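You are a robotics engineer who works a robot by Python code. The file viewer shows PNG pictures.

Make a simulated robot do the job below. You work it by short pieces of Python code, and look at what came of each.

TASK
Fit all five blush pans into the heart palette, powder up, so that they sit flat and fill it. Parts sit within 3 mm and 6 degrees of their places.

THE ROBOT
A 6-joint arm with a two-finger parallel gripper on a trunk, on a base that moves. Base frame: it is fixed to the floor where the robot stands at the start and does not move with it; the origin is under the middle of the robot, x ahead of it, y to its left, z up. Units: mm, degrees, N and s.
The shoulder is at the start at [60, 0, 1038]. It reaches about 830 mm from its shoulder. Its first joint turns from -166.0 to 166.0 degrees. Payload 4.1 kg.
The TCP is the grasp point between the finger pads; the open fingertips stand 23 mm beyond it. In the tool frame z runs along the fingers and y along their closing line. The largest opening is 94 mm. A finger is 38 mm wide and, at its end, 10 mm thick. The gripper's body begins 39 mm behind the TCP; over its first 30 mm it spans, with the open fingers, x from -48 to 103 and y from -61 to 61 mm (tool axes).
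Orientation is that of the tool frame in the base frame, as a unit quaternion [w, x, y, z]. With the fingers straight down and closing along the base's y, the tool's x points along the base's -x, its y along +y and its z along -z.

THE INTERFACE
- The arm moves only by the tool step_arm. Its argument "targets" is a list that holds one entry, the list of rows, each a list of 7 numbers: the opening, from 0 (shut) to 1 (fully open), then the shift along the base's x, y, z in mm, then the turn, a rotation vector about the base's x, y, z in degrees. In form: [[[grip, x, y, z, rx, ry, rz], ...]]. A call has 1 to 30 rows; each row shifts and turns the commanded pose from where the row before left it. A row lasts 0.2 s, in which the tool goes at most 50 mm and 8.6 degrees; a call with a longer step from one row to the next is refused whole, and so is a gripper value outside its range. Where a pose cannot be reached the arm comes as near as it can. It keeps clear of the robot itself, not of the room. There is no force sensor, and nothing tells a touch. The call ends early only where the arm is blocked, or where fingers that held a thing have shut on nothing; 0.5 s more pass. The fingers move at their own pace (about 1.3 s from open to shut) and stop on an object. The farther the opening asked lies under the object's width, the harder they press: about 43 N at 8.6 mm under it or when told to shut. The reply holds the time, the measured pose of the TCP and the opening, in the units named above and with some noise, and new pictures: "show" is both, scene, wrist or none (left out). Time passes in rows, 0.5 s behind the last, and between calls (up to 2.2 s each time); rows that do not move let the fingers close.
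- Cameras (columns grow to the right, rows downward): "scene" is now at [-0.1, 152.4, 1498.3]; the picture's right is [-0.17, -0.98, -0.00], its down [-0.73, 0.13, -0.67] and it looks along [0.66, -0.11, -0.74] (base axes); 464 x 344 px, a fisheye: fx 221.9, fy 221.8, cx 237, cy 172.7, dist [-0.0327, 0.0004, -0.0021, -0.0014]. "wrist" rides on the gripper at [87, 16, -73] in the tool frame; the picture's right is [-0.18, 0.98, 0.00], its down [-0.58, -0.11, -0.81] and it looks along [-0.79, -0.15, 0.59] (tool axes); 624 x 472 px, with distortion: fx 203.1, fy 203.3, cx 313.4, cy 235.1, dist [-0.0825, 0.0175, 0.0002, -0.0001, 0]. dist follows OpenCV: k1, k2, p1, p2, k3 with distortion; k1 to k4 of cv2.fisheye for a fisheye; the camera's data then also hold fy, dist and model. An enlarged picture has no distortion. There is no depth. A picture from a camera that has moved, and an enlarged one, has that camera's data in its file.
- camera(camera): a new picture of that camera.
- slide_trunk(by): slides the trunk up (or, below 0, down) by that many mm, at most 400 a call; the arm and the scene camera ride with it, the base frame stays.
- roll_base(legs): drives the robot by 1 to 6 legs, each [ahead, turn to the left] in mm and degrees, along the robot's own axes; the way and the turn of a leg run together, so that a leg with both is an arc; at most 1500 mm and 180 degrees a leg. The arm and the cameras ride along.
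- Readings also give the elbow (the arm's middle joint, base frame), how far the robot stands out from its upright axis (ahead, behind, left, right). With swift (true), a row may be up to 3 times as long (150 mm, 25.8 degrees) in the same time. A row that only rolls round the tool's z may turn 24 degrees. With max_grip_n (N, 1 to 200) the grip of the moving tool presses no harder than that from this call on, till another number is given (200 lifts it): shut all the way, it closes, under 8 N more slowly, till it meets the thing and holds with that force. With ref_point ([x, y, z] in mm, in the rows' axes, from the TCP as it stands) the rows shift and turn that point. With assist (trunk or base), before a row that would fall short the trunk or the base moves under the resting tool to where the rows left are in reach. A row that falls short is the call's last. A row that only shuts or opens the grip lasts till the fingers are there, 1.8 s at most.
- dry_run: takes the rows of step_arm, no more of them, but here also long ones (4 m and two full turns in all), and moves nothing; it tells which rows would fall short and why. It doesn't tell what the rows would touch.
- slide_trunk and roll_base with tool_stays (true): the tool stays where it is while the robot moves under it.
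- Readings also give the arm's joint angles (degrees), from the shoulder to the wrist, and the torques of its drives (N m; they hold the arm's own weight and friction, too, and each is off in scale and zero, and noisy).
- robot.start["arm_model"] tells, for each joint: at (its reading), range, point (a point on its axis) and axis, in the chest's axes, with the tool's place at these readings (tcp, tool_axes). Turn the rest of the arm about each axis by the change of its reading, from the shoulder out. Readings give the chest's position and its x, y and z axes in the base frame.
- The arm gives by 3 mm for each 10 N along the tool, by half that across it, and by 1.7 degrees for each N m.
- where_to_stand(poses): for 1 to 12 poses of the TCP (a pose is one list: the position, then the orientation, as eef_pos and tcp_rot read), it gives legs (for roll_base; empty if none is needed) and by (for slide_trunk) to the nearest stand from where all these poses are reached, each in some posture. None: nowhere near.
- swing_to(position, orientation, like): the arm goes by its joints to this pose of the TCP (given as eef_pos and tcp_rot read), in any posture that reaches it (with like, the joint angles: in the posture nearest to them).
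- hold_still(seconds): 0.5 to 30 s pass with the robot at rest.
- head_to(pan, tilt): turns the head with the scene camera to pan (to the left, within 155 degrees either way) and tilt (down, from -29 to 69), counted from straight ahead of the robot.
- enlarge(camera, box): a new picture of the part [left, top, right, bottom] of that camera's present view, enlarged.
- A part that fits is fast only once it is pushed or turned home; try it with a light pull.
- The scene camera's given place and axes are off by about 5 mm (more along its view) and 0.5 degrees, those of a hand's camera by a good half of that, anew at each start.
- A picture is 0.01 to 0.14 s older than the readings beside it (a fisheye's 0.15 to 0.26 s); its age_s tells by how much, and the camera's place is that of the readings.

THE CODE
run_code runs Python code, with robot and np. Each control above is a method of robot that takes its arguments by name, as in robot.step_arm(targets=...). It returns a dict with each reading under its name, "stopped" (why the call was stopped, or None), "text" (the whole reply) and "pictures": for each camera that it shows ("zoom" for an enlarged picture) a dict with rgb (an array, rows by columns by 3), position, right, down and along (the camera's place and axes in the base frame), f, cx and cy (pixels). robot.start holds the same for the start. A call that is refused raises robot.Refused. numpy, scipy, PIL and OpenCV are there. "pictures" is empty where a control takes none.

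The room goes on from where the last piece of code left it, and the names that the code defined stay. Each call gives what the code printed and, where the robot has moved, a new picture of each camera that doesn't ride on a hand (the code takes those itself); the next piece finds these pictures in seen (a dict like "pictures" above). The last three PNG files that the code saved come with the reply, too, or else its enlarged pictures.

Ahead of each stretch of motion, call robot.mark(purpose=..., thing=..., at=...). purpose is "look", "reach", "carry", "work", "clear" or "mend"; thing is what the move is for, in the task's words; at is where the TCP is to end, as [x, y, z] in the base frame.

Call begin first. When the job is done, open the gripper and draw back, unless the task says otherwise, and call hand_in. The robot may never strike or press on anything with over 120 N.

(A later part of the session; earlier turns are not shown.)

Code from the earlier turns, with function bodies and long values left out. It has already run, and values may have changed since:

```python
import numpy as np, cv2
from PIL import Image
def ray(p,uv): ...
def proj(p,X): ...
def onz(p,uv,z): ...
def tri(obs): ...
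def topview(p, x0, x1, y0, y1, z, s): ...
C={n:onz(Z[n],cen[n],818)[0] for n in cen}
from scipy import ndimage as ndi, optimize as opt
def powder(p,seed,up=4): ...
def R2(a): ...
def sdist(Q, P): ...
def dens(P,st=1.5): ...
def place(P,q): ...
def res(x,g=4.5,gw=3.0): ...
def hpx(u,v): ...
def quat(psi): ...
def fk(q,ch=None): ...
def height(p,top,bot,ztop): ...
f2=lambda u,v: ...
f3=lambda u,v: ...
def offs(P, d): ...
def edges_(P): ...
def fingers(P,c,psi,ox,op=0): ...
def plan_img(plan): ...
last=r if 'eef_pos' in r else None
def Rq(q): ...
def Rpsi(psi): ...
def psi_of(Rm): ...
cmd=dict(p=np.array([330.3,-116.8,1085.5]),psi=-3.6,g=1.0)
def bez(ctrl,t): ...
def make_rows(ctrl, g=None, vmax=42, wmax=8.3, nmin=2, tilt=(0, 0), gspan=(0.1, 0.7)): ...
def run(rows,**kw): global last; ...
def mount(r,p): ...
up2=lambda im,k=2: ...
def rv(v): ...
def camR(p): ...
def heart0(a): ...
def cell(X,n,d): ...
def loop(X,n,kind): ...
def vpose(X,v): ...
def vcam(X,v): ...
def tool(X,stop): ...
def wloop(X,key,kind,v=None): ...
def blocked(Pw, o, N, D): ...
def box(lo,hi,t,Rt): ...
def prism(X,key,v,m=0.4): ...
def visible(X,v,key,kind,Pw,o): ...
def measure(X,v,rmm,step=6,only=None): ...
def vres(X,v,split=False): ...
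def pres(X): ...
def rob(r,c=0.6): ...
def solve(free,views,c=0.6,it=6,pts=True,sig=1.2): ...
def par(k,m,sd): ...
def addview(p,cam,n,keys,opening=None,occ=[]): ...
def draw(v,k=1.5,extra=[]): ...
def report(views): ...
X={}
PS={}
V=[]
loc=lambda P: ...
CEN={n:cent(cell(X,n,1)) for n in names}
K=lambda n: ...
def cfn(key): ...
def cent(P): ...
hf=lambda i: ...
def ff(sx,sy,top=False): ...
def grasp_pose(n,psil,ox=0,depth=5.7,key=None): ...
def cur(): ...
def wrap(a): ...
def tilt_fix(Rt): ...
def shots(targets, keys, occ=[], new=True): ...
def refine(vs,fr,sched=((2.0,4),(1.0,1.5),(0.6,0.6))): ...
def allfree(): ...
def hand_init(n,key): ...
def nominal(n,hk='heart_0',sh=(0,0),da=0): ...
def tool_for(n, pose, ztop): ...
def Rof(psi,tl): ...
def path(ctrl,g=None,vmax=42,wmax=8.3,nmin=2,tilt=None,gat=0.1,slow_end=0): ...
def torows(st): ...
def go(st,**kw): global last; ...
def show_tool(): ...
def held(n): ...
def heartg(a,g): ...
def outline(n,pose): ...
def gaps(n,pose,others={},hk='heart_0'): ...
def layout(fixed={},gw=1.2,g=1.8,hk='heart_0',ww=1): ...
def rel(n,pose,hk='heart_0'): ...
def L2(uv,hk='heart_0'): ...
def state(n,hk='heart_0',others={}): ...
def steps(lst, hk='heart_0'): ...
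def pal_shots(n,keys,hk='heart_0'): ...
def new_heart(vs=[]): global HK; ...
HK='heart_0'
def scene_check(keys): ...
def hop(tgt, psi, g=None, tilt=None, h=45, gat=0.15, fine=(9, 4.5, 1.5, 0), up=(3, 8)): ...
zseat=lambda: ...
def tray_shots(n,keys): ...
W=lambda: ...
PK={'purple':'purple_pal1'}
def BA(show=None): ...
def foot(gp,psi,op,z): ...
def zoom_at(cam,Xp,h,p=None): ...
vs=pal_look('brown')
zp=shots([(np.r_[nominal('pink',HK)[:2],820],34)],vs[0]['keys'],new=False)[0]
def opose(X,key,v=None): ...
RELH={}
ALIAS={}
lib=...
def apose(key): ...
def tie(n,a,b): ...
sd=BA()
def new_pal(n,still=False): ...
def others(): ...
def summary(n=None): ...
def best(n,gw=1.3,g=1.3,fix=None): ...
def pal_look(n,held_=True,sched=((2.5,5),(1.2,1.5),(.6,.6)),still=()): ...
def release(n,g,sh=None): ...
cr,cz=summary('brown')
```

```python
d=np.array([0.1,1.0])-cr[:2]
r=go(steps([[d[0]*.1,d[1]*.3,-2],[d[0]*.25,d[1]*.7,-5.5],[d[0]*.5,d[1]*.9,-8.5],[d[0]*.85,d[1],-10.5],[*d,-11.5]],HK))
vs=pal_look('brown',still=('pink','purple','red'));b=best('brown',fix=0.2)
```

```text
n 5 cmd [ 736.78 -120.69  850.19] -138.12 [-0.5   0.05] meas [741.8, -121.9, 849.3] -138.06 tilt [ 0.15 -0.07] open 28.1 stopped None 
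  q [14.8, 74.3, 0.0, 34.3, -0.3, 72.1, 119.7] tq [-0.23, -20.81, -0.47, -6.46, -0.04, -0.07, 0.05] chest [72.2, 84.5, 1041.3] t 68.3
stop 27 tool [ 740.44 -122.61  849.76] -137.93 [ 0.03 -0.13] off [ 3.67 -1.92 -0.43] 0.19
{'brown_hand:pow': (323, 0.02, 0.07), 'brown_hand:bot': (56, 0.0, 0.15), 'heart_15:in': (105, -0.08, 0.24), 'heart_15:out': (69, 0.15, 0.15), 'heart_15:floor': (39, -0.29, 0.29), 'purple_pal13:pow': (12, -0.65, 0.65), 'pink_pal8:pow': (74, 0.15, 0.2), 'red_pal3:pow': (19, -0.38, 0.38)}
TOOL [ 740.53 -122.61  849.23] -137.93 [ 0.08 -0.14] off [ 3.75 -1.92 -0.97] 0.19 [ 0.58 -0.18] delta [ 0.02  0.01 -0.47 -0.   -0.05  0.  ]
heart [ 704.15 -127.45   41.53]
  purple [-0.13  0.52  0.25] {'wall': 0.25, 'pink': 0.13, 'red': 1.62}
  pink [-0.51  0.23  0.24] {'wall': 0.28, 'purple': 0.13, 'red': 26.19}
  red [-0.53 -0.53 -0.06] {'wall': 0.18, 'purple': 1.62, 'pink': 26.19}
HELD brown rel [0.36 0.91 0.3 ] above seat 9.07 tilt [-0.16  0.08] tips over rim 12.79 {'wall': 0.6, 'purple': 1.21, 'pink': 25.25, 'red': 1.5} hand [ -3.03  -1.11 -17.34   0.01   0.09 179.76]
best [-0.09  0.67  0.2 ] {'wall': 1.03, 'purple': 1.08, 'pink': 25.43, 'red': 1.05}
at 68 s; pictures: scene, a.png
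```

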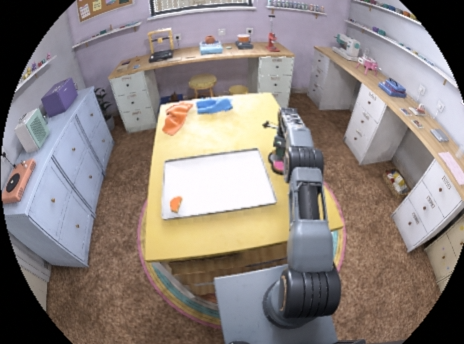

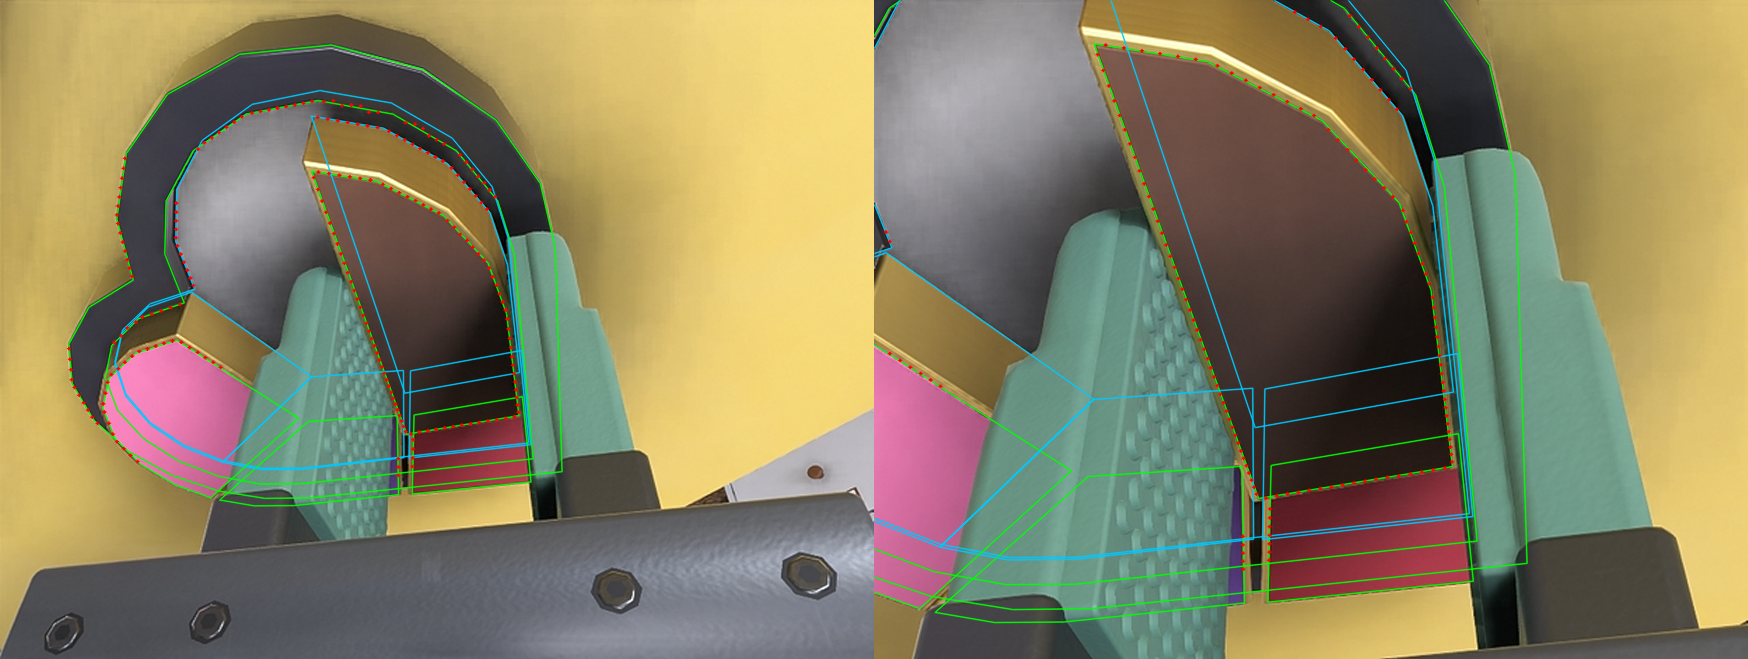

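```python
r=go(steps([[-.5,0,-1.5],[-.6,0,-3.5],[-.6,0,-5.7],[-.55,-.3,-7.5],[-.45,-1.1,-8.6],[-.35,-1.7,-9.0]],HK))
vs=pal_look('brown',still=('pink',))
```

```text
n 6 cmd [ 737.64 -122.2   841.19] -138.12 [-0.5   0.05] meas [741.9, -122.8, 839.9] -138.06 tilt [ 0.04 -0.11] open 28.1 stopped None 
  q [14.9, 75.3, 0.0, 33.8, -0.2, 71.6, 119.6] tq [0.99, -19.78, -0.47, -6.56, -0.24, -0.07, 0.09] chest [72.2, 84.6, 1041.3] t 69.9
stop 28 tool [ 739.35 -122.77  841.1 ] -137.93 [-0.03  0.05] off [ 1.71 -0.58 -0.09] 0.18
{'brown_hand:pow': (310, -0.0, 0.06), 'heart_16:in': (113, -0.07, 0.25), 'heart_16:out': (68, 0.17, 0.17), 'heart_16:floor': (38, -0.5, 0.5), 'pink_pal9:pow': (74, 0.18, 0.24), 'red_pal4:pow': (65, -0.02, 0.06)}
TOOL [ 739.54 -122.88  840.49] -137.93 [0.1  0.01] off [ 1.9  -0.68 -0.71] 0.19 [ 0.6  -0.04] delta [ 0.02 -0.05 -0.47 -0.04 -0.13  0.  ]
heart [ 703.59 -126.18   41.59]
  purple [-0.13  0.52  0.25] {'wall': 0.25, 'pink': 0.13, 'red': 1.87}
  pink [-0.51  0.23  0.24] {'wall': 0.28, 'purple': 0.13, 'red': 26.43}
  red [-0.5  -0.78 -0.04] {'wall': -0.06, 'purple': 1.87, 'pink': 26.43}
HELD brown rel [-0.88  0.03  0.2 ] above seat 0.45 tilt [-0.34 -0.01] tips over rim 4.05 {'wall': 0.67, 'purple': 1.59, 'pink': 26.07, 'red': 0.21} hand [ -3.12  -1.1  -17.24   0.16   0.18 179.72]
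at 70 s; pictures: scene, a.png
```

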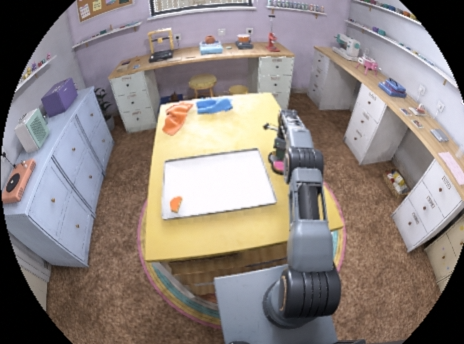

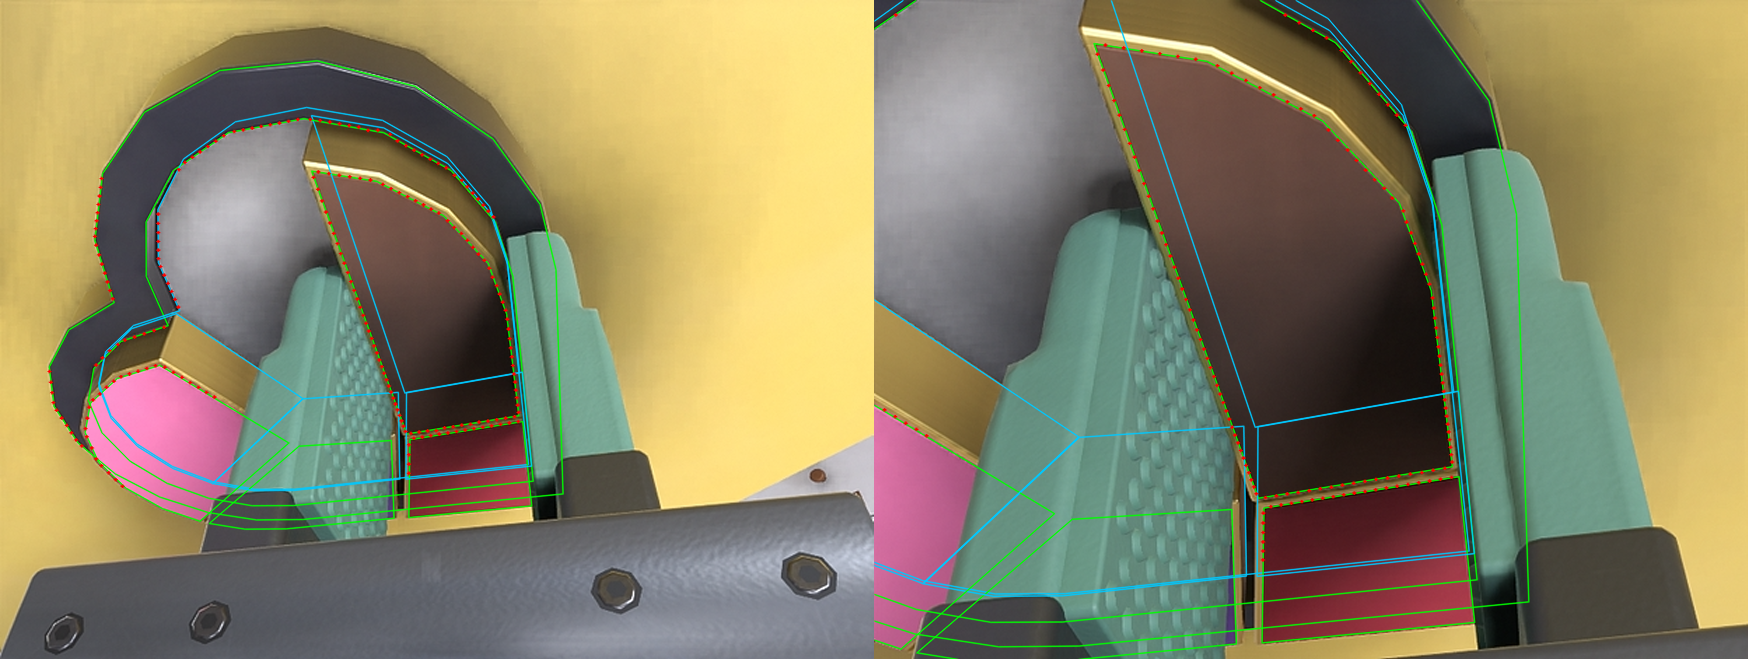

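```python
r=go(steps([[.25,-.5,0],[.45,-.9,0]],HK))
vs=pal_look('brown',still=('pink',))
```

```text
n 2 cmd [ 738.57 -122.57  841.19] -138.12 [-0.5   0.05] meas [742.4, -123.1, 839.9] -138.06 tilt [ 0.04 -0.11] open 28.1 stopped None 
  q [14.9, 75.8, 0.0, 32.9, -0.3, 72.1, 119.6] tq [-1.08, -20.55, -0.52, -6.73, -0.01, -0.36, 0.06] chest [72.1, 84.5, 1041.3] t 70.5
stop 29 tool [ 740.49 -122.94  839.54] -138.01 [ 0.04 -0.  ] off [ 1.91 -0.37 -1.65] 0.1
{'brown_hand:pow': (305, -0.0, 0.07), 'heart_17:in': (111, -0.05, 0.22), 'heart_17:out': (66, 0.14, 0.14), 'heart_17:floor': (37, -0.54, 0.56), 'pink_pal10:pow': (77, 0.15, 0.26), 'red_pal5:pow': (84, -0.1, 0.18)}
TOOL [ 740.46 -123.02  840.55] -138.01 [ 0.03 -0.06] off [ 1.88 -0.45 -0.65] 0.1 [ 0.53 -0.11] delta [-0.01 -0.01  0.94 -0.06  0.01  0.  ]
heart [ 703.96 -126.01   41.51]
  purple [-0.13  0.52  0.25] {'wall': 0.25, 'pink': 0.13, 'red': 1.84}
  pink [-0.51  0.23  0.24] {'wall': 0.28, 'purple': 0.13, 'red': 26.32}
  red [-0.58 -0.68  0.07] {'wall': 0.03, 'purple': 1.84, 'pink': 26.32}
HELD brown rel [-0.68 -0.52  0.21] above seat 0.5 tilt [-0.21  0.05] tips over rim 4.11 {'wall': 0.11, 'purple': 2.15, 'pink': 26.63, 'red': 0.46} hand [ -3.1   -1.11 -17.24   0.11   0.14 179.73]
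at 70 s; pictures: scene, a.png
```

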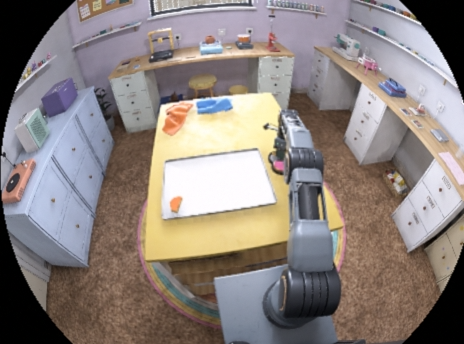

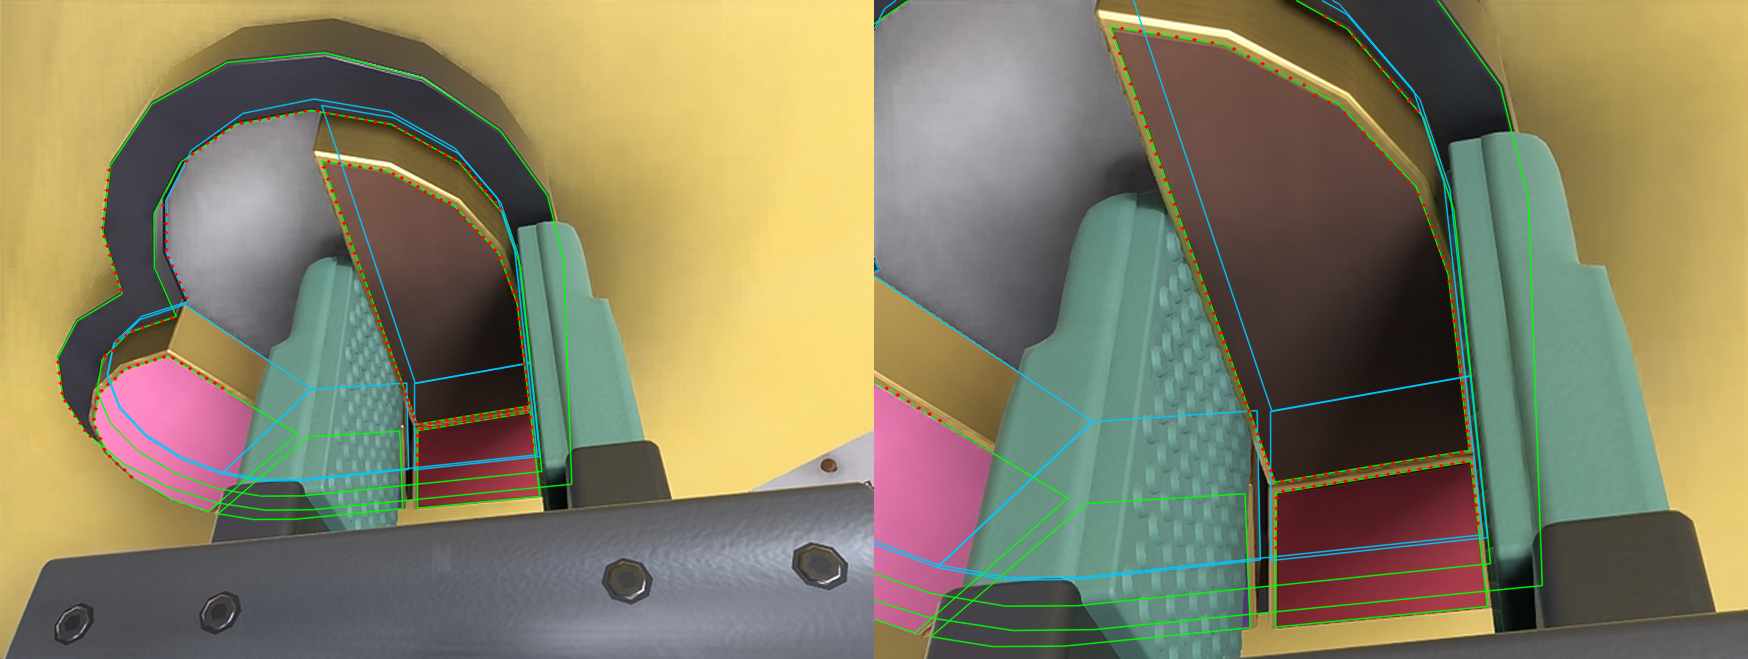

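```python
vs=release('brown',0.41)
b=best('orange')
sv=scene_check(['orange_tray'])
gp,gpsi,w=grasp_pose('orange',X['bo'][0]-90,ox=0,depth=4.0);print(gp,gpsi,w)
st=hop(gp-[2.2,-0.3,-1.6],gpsi,g=0.6,tilt=(0.05,0.1),h=28,fine=(14,7,2.5,0),up=(4,10),gat=0.3)
print(len(st),robot.dry_run(targets=[torows(st)])['text'])
Image.fromarray(draw(sv[0],2,foot(gp,gpsi,57,815))).save('b.png')
```

```text
n 1 cmd [ 738.57 -122.57  841.19] -138.12 [-0.5   0.05] meas [741.5, -121.8, 840.7] -138.06 tilt [ 0.15 -0.07] open 38.2 stopped None 
  q [14.9, 75.6, 0.0, 33.3, -0.3, 71.8, 119.7] tq [-0.48, -20.77, -0.47, -6.31, -0.05, -0.12, 0.1] chest [72.2, 84.6, 1041.3] t 71.2
stop 30 tool [ 740.73 -122.73  839.19] -138.03 [ 0.17 -0.02] off [ 2.15 -0.16 -2.  ] 0.08
{'heart_18:in': (113, 0.02, 0.24), 'heart_18:out': (65, 0.07, 0.11), 'heart_18:floor': (37, -0.51, 0.51), 'purple_pal16:pow': (21, 0.01, 0.1), 'pink_pal11:pow': (54, 0.13, 0.19), 'red_pal6:pow': (82, -0.08, 0.19), 'brown_pal1:pow': (305, 0.06, 0.12)}
TOOL [ 740.6  -122.7   839.93] -138.03 [0.07 0.01] off [ 2.02 -0.12 -1.26] 0.08 [ 0.56 -0.04] delta [ 0.   -0.    0.63  0.03  0.1   0.  ]
heart [ 703.95 -125.95   41.51]
  purple [0.17 0.6  0.37] {'wall': 0.36, 'pink': -0.21, 'red': 1.85, 'brown': 2.16}
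  pink [-0.42  0.13  0.14] {'wall': 0.39, 'purple': -0.21, 'red': 26.07, 'brown': 26.42}
  red [-0.3  -0.59  0.17] {'wall': 0.09, 'purple': 1.85, 'pink': 26.07, 'brown': 0.14}
  brown [-0.74 -0.4   0.23] {'wall': 0.22, 'purple': 2.16, 'pink': 26.42, 'red': 0.14}
best [ 0.15 -0.17  0.  ] {'wall': 0.54, 'purple': 0.48, 'pink': 1.09, 'red': 1.22, 'brown': 0.66}
s30 [('orange_t', 'pow', 56, -0.01, 0.1)]
[ 0.02  0.01  0.01  0.01 -0.   -0.01]
[592.72 365.06 837.37] -22.918830987049265 42.101928521146846
22 every row is in reach
at 71 s; pictures: scene, a.png, b.png
```

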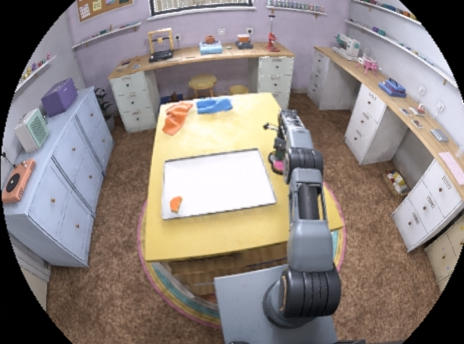

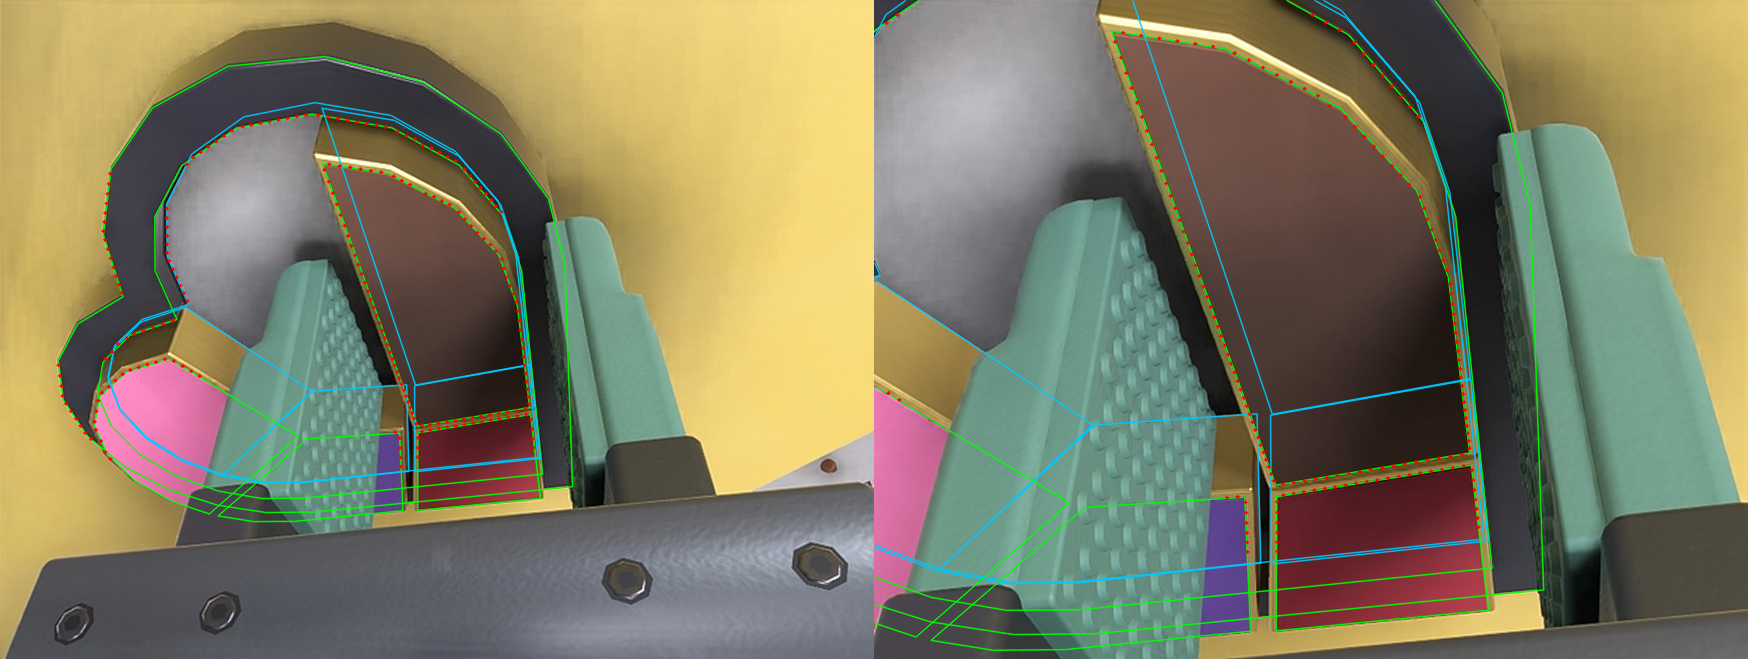

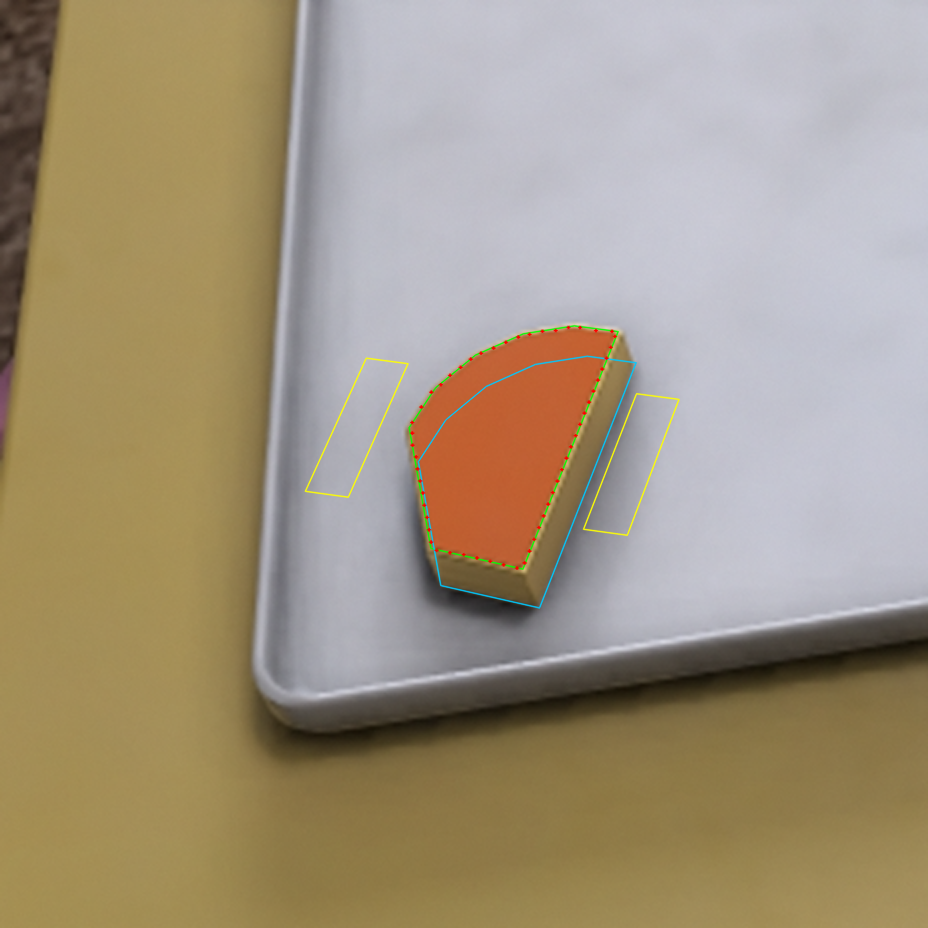

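```python
robot.mark(purpose='reach',thing='orange blush pan',at=[float(v) for v in gp])
r=go(st)
vs=tray_shots('orange',['orange_tray'])
refine(vs,[W(),'orange_tray'],((3,8),(2,4),(1,1.5),(.6,.6)));report(vs)
sd=BA(['a','c','d','h','zt','zr','dz','ok','op','bo','orange_tray']);report(vs)
show_tool();print(grasp_pose('orange',X['bo'][0]-90,ox=0,depth=4.0))
ps=robot.camera(camera='scene')['pictures']['scene'];zh=zoom_at('scene',C['heart'],20,ps)
Image.fromarray(np.hstack([draw(v,1.4) for v in vs[:2]])).save('a.png');Image.fromarray(up2(zh['rgb'][80:390,80:390],3)).save('b.png')
```

```text
n 22 cmd [590.52 365.36 838.97] -22.92 [0.05 0.1 ] meas [593.7, 364.9, 837.2] -23.07 tilt [ 0.07 -0.25] open 56.3 stopped None 
  q [-35.4, 51.4, 0.0, 80.7, 0.2, 48.4, 54.6] tq [-0.06, -17.6, -0.47, -5.57, -0.07, -0.01, 0.09] chest [72.2, 84.7, 1041.3] t 76.3
stop 31 tool [592.33 364.03 837.29] -22.93 [ 0.13 -0.14] off [ 1.82 -1.34 -1.68] -0.01
w31 [('orange_t', 'pow', 104, -0.14, 0.21), ('orange_t', 'bot', 40, -0.01, 0.14)]
w31 [('orange_t', 'pow', 120, -0.15, 0.22), ('orange_t', 'bot', 21, -0.16, 0.16)]
{'a': [72.37], 'c': [0.38], 'd': [1.51], 'h': [14.38], 'zt': [818.47], 'zr': [813.53], 'dz': [0.26], 'ok': [119.03, 14.12], 'op': [175.03, -2.6], 'bo': [90.15, -6.5], 'orange_tray': [591.35, 361.7, -22.99]}
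w31 [('orange_t', 'pow', 104, -0.1, 0.12), ('orange_t', 'bot', 40, 0.02, 0.09)]
w31 [('orange_t', 'pow', 120, -0.07, 0.09), ('orange_t', 'bot', 21, -0.03, 0.04)]
TOOL [592.46 364.91 837.61] -22.95 [ 0.08 -0.11] off [ 1.94 -0.45 -1.36] -0.03 [ 0.03 -0.21] delta [ 0.21  0.87  0.41  0.03  0.05 -0.02]
(array([592.62, 364.72, 837.21]), np.float64(-22.84211637613818), np.float64(41.96316627424915))
at 76 s; pictures: scene, a.png, b.png
```

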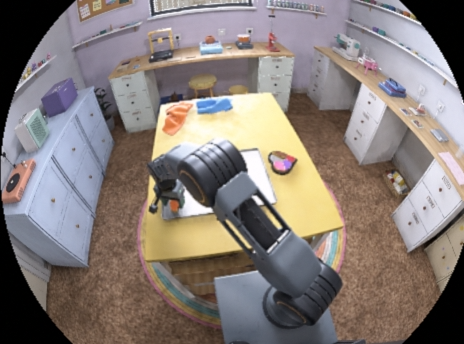

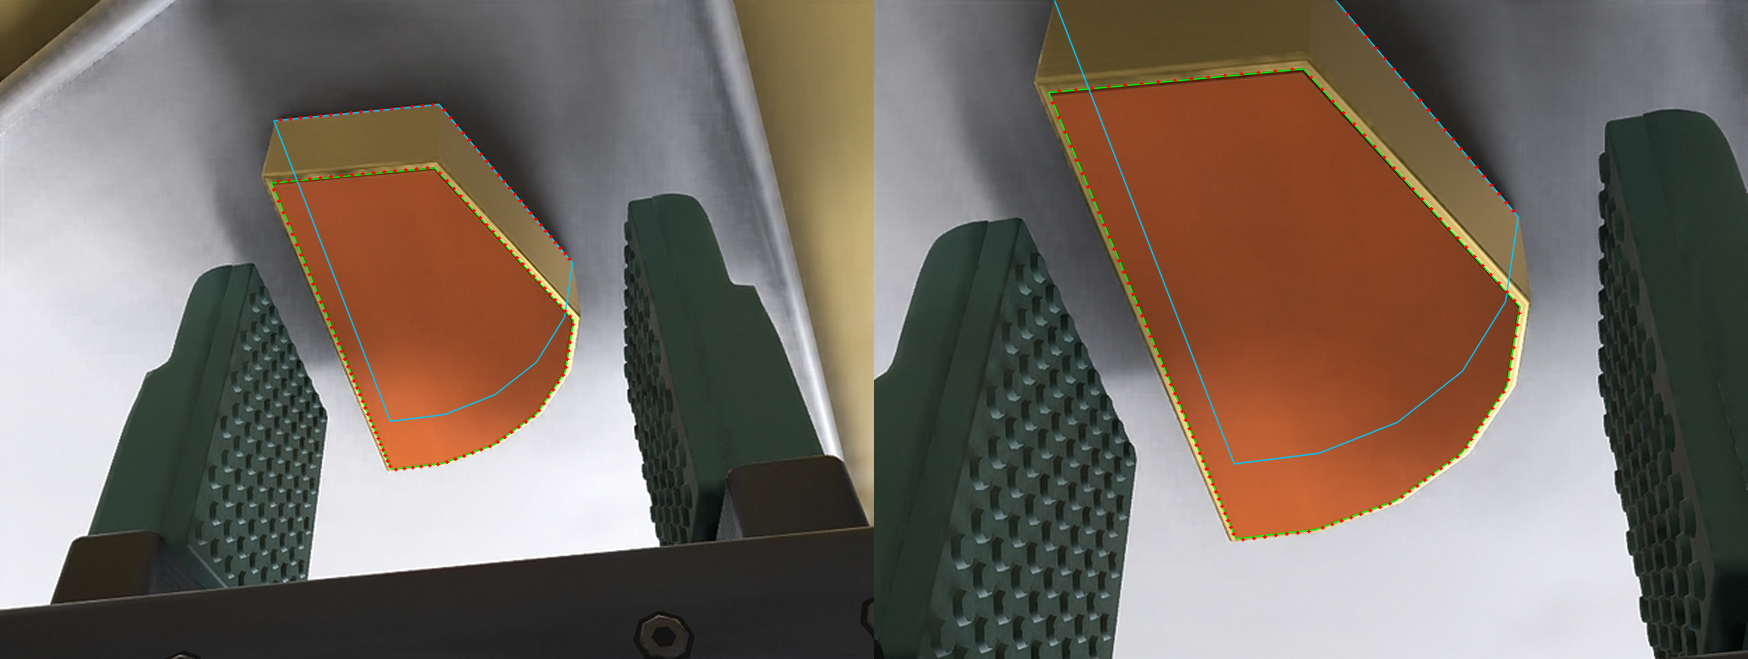

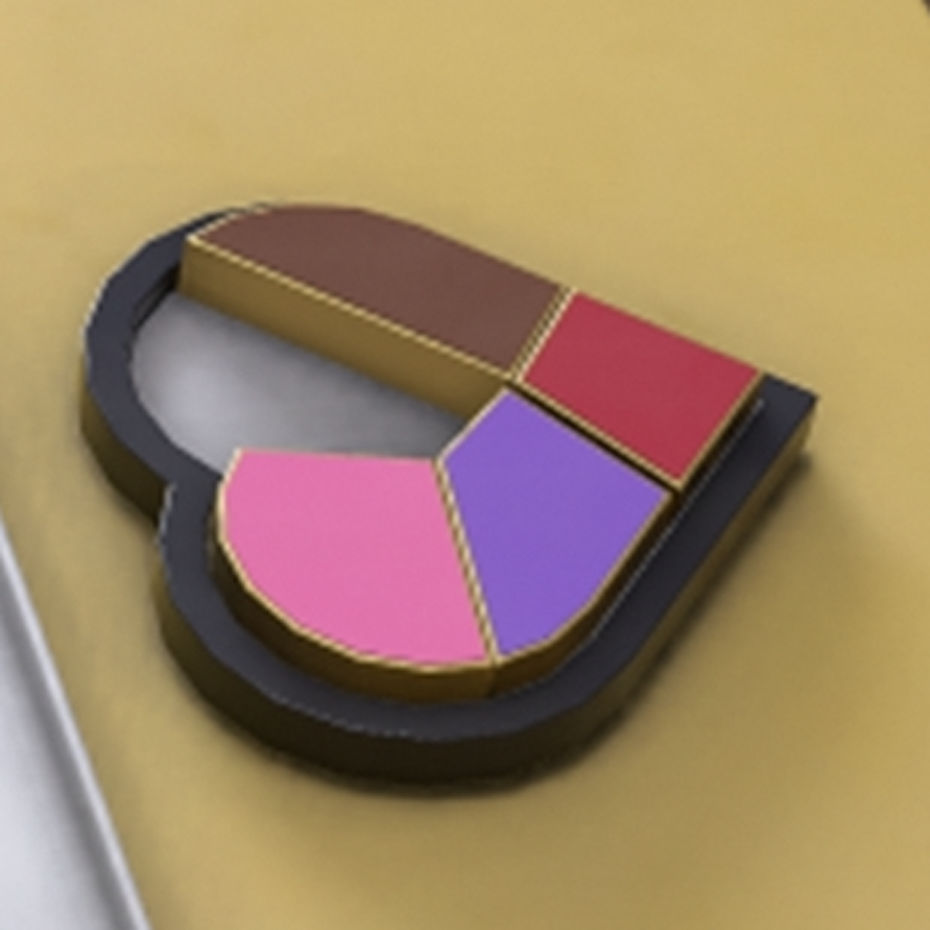

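```python
a=dict(cmd,p=cmd['p']+[0,0,-0.45])
r=go([a,dict(a,g=0)],max_grip_n=18)
vs=tray_shots('orange',['orange_hand']);hand_init('orange','orange_tray')
sd=refine(vs,['orange_hand'],((3,8),(2,4),(1,1.5),(.6,.6)));report(vs);print(X['orange_hand'],sd,X['fing'])
Image.fromarray(np.hstack([draw(v,1.4) for v in vs[:2]])).save('a.png')
```

```text
n 2 cmd [590.52 365.36 838.52] -22.92 [0.05 0.1 ] meas [593.2, 366.9, 837.2] -22.96 tilt [-0.02 -0.11] open 40.8 stopped None 
  q [-35.4, 51.5, 0.0, 80.5, 0.5, 48.6, 54.5] tq [0.11, -17.11, -0.52, -5.81, -0.03, 0.0, 0.08] chest [72.3, 84.7, 1041.2] t 77.8
stop 32 tool [593.34 366.1  837.2 ] -22.92 [-0.03  0.07] off [ 2.82  0.74 -1.31] 0.0
init [ -0.11  -4.85 -18.73  -0.05  -0.05  -0.07]
w32 [('orange_h', 'pow', 104, -0.06, 0.07), ('orange_h', 'bot', 40, 0.12, 0.12)]
w32 [('orange_h', 'pow', 120, -0.03, 0.07), ('orange_h', 'bot', 21, -0.02, 0.05)]
[  0.86  -3.39 -18.49   0.11  -0.24  -0.15] {'orange_hand': array([0.06, 0.03, 0.08, 0.14, 0.09, 0.07])} [ 18.28  22.74   0.94 -22.  ]
at 78 s; pictures: scene, a.png
```

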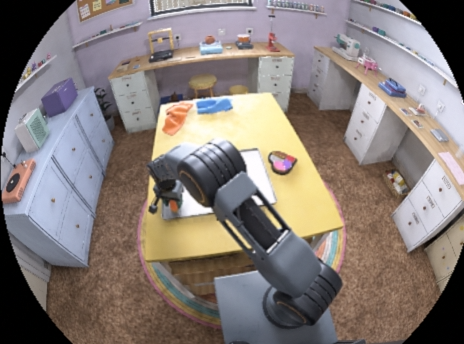

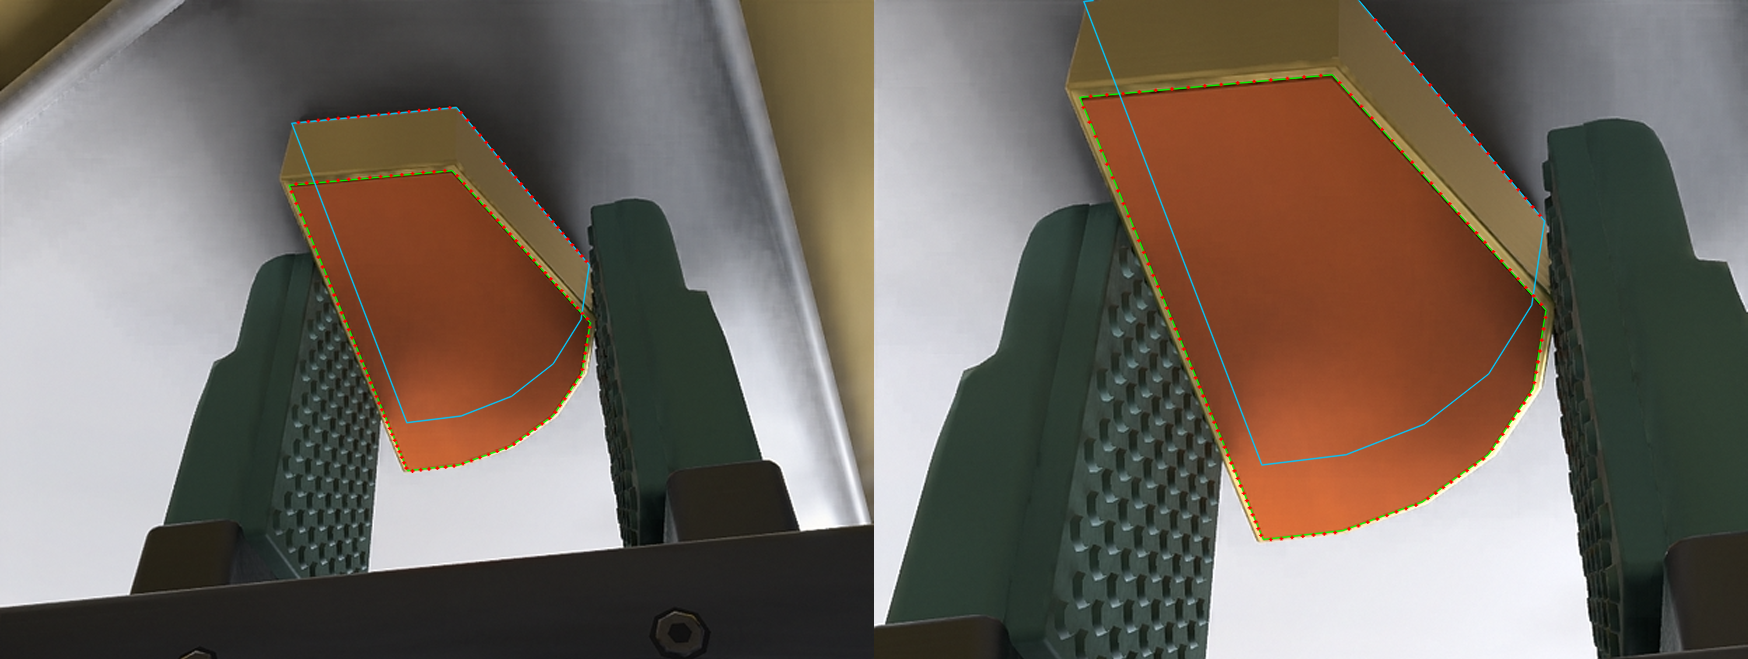

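```python
tp,Rp=tool_for('orange',nominal('orange',HK,sh=np.array([3.0,0.6])),zseat());ps_=psi_of(Rp);tl=np.degrees(Rp[:2,2]);print(tp,ps_,tl)
robot.mark(purpose='carry',thing='orange blush pan',at=[float(v) for v in tool_for('orange',nominal('orange',HK),zseat()+4.8)[0]])
h0=X['orange_hand'].copy()
r=go([dict(cmd,p=cmd['p']+[0,0,u]) for u in(3,8,12)])
vs=tray_shots('orange',['orange_hand']);refine(vs,['orange_hand']);report(vs);print(X['orange_hand']-h0)
if np.abs(X['orange_hand']-h0).max()<0.5 and len(vs[0]['obs']) and len(vs[0]['obs'][0][2])>80:
    st=hop(tp-[2.3,-0.5,-1.8]+[0.5,0,19.5],ps_,tilt=tl-[0.15,-0.15],h=20,fine=(6,2,0),up=(5,))
    print(len(st),robot.dry_run(targets=[torows(st)])['text'])
    r=go(st)
    vs=pal_look('orange');b=best('orange')
    Image.fromarray(np.vstack([np.hstack([draw(v,1.4) for v in vs[0:2]]),np.hstack([draw(v,1.4) for v in [vs[2],vs[4]]])])).save('a.png')
```

```text
[722.79 -88.35 841.19] 41.683123721026156 [-0.11 -0.24]
n 3 cmd [590.52 365.36 850.52] -22.92 [0.05 0.1 ] meas [593.5, 364.0, 849.8] -22.96 tilt [ 0.11 -0.02] open 40.8 stopped None 
  q [-35.3, 50.0, 0.0, 81.0, 0.5, 49.5, 54.4] tq [0.0, -17.18, -0.48, -5.7, -0.06, 0.04, 0.09] chest [72.2, 84.6, 1041.3] t 78.7
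stop 33 tool [591.75 364.44 848.69] -23.02 [ 0.05 -0.04] off [ 1.24 -0.92 -1.82] -0.1
w33 [('orange_h', 'pow', 104, -0.06, 0.08), ('orange_h', 'bot', 40, 0.13, 0.2)]
w33 [('orange_h', 'pow', 120, -0.03, 0.07), ('orange_h', 'bot', 40, 0.02, 0.1)]
[-0.   -0.01 -0.02 -0.01 -0.   -0.  ]
17 every row is in reach
n 17 cmd [720.99 -87.85 862.49] 41.68 [-0.26 -0.09] meas [723.0, -87.3, 863.0] 41.33 tilt [ 0.04 -0.11] open 40.8 stopped None 
  q [12.3, 63.5, 0.0, 52.8, -0.2, 64.4, -57.1] tq [-0.73, -19.53, -0.46, -6.32, -0.11, -0.1, 0.14] chest [72.2, 84.5, 1041.3] t 82.6
stop 34 tool [721.7  -86.65 861.89] 41.38 [-0.05 -0.06] off [ 0.71  1.21 -0.59] -0.3
{'orange_hand:pow': (315, -0.02, 0.13), 'orange_hand:bot': (106, -0.04, 0.15), 'heart_19:out': (185, 0.12, 0.16), 'heart_19:floor': (8, 1.42, 1.74), 'purple_pal17:pow': (108, -0.08, 0.12), 'pink_pal12:pow': (175, -0.09, 0.14), 'red_pal7:pow': (130, -0.19, 0.19), 'brown_pal2:pow': (100, 0.01, 0.1)}
TOOL [721.77 -86.69 862.79] 41.38 [ 0.02 -0.06] off [0.77 1.16 0.3 ] -0.31 [0.28 0.03] delta [-0.02 -0.04  0.81 -0.01 -0.07 -0.  ]
heart [ 704.44 -125.07   41.56]
  purple [-0.11  0.67  0.42] {'wall': 0.06, 'pink': -0.02, 'red': 1.84, 'brown': 2.17}
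  pink [-0.61  0.25  0.31] {'wall': 0.16, 'purple': -0.02, 'red': 26.31, 'brown': 26.47}
  red [-0.62 -0.57 -0.03] {'wall': 0.07, 'purple': 1.84, 'pink': 26.31, 'brown': 0.3}
  brown [-0.9  -0.43  0.18] {'wall': 0.17, 'purple': 2.17, 'pink': 26.47, 'red': 0.3}
HELD orange rel [ 2.34  2.17 -0.26] above seat 21.61 tilt [-0.09 -0.13] tips over rim 26.52 {'wall': -2.47, 'purple': 2.67, 'pink': 0.2, 'red': 4.83, 'brown': 2.96} hand [  0.89  -3.4  -18.48   0.1   -0.18  -0.08]
best [-0.03 -0.18  0.04] {'wall': 0.68, 'purple': 0.61, 'pink': 1.22, 'red': 1.45, 'brown': 0.78}
at 83 s; pictures: scene, a.png
```

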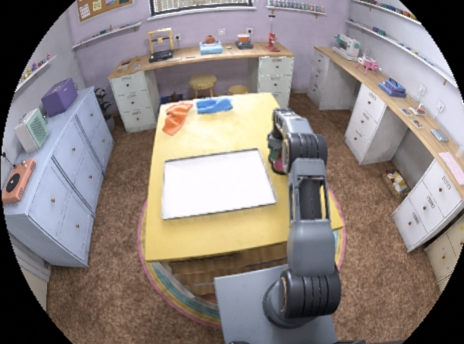

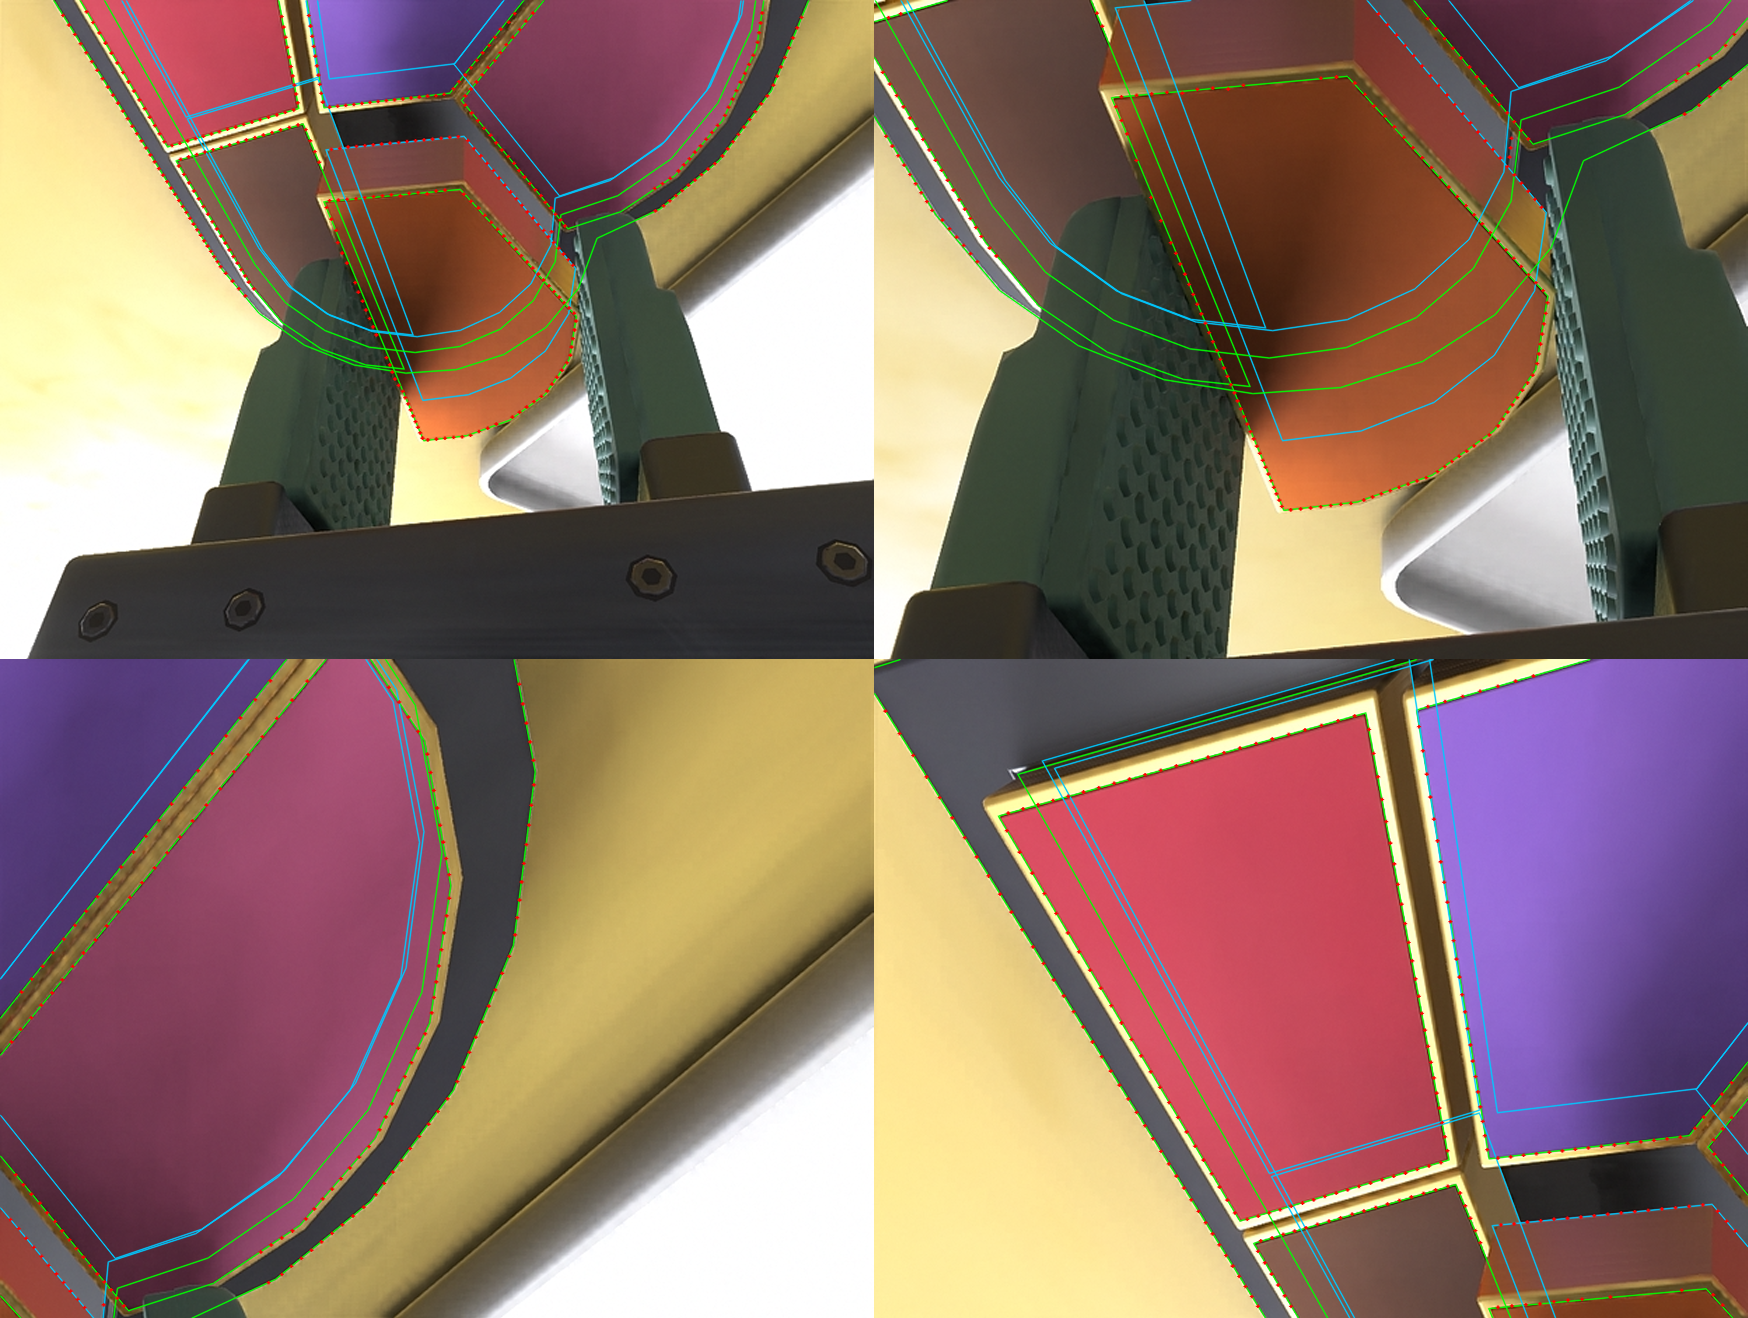

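```python
r=go(steps([[.3,-1.0,-1.5,.2],[.5,-1.6,-4,.3],[.5,-1.6,-7,.3],[.3,-1.65,-9.5,.3],[-.9,-2.0,-11.3,.3],[-1.8,-2.2,-12.3,.3],[-2.15,-2.3,-12.6,.3]],HK))
vs=pal_look('orange');b=best('orange')
```

```text
n 7 cmd [720.91 -91.   849.89] 41.98 [-0.26 -0.09] meas [723.6, -89.1, 848.9] 41.84 tilt [ 0.08 -0.21] open 40.8 stopped None 
  q [12.5, 64.9, 0.0, 52.5, -0.2, 63.2, -57.8] tq [-0.52, -19.33, -0.5, -6.18, -0.09, -0.08, 0.12] chest [72.2, 84.5, 1041.3] t 84.3
stop 35 tool [722.66 -88.76 848.7 ] 41.86 [ 0.06 -0.1 ] off [ 1.74  2.24 -1.18] -0.12
{'orange_hand:pow': (318, 0.01, 0.09), 'heart_20:out': (154, 0.12, 0.14), 'purple_pal18:pow': (106, -0.01, 0.08), 'pink_pal13:pow': (156, -0.1, 0.14), 'red_pal8:pow': (146, -0.14, 0.14), 'brown_pal3:pow': (84, 0.02, 0.07)}
TOOL [722.7  -88.73 849.14] 41.86 [ 0.12 -0.08] off [ 1.79  2.27 -0.75] -0.12 [0.38 0.01] delta [-0.03  0.    0.34  0.02 -0.06  0.  ]
heart [ 705.13 -125.18   41.58]
  purple [-0.11  0.67  0.39] {'wall': 0.08, 'pink': -0.03, 'red': 1.84, 'brown': 2.16}
  pink [-0.6   0.24  0.28] {'wall': 0.17, 'purple': -0.03, 'red': 26.32, 'brown': 26.47}
  red [-0.67 -0.56 -0.07] {'wall': 0.01, 'purple': 1.84, 'pink': 26.32, 'brown': 0.29}
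  brown [-0.96 -0.45  0.16] {'wall': 0.17, 'purple': 2.16, 'pink': 26.47, 'red': 0.29}
HELD orange rel [1.32 0.55 0.16] above seat 7.95 tilt [-0.16 -0.15] tips over rim 12.87 {'wall': -0.82, 'purple': 1.94, 'pink': 1.28, 'red': 3.01, 'brown': 1.6} hand [  0.9   -3.39 -18.49   0.14  -0.18  -0.11]
best [-0.03 -0.19  0.01] {'wall': 0.69, 'purple': 0.62, 'pink': 1.21, 'red': 1.48, 'brown': 0.78}
at 84 s; pictures: scene, a.png
```

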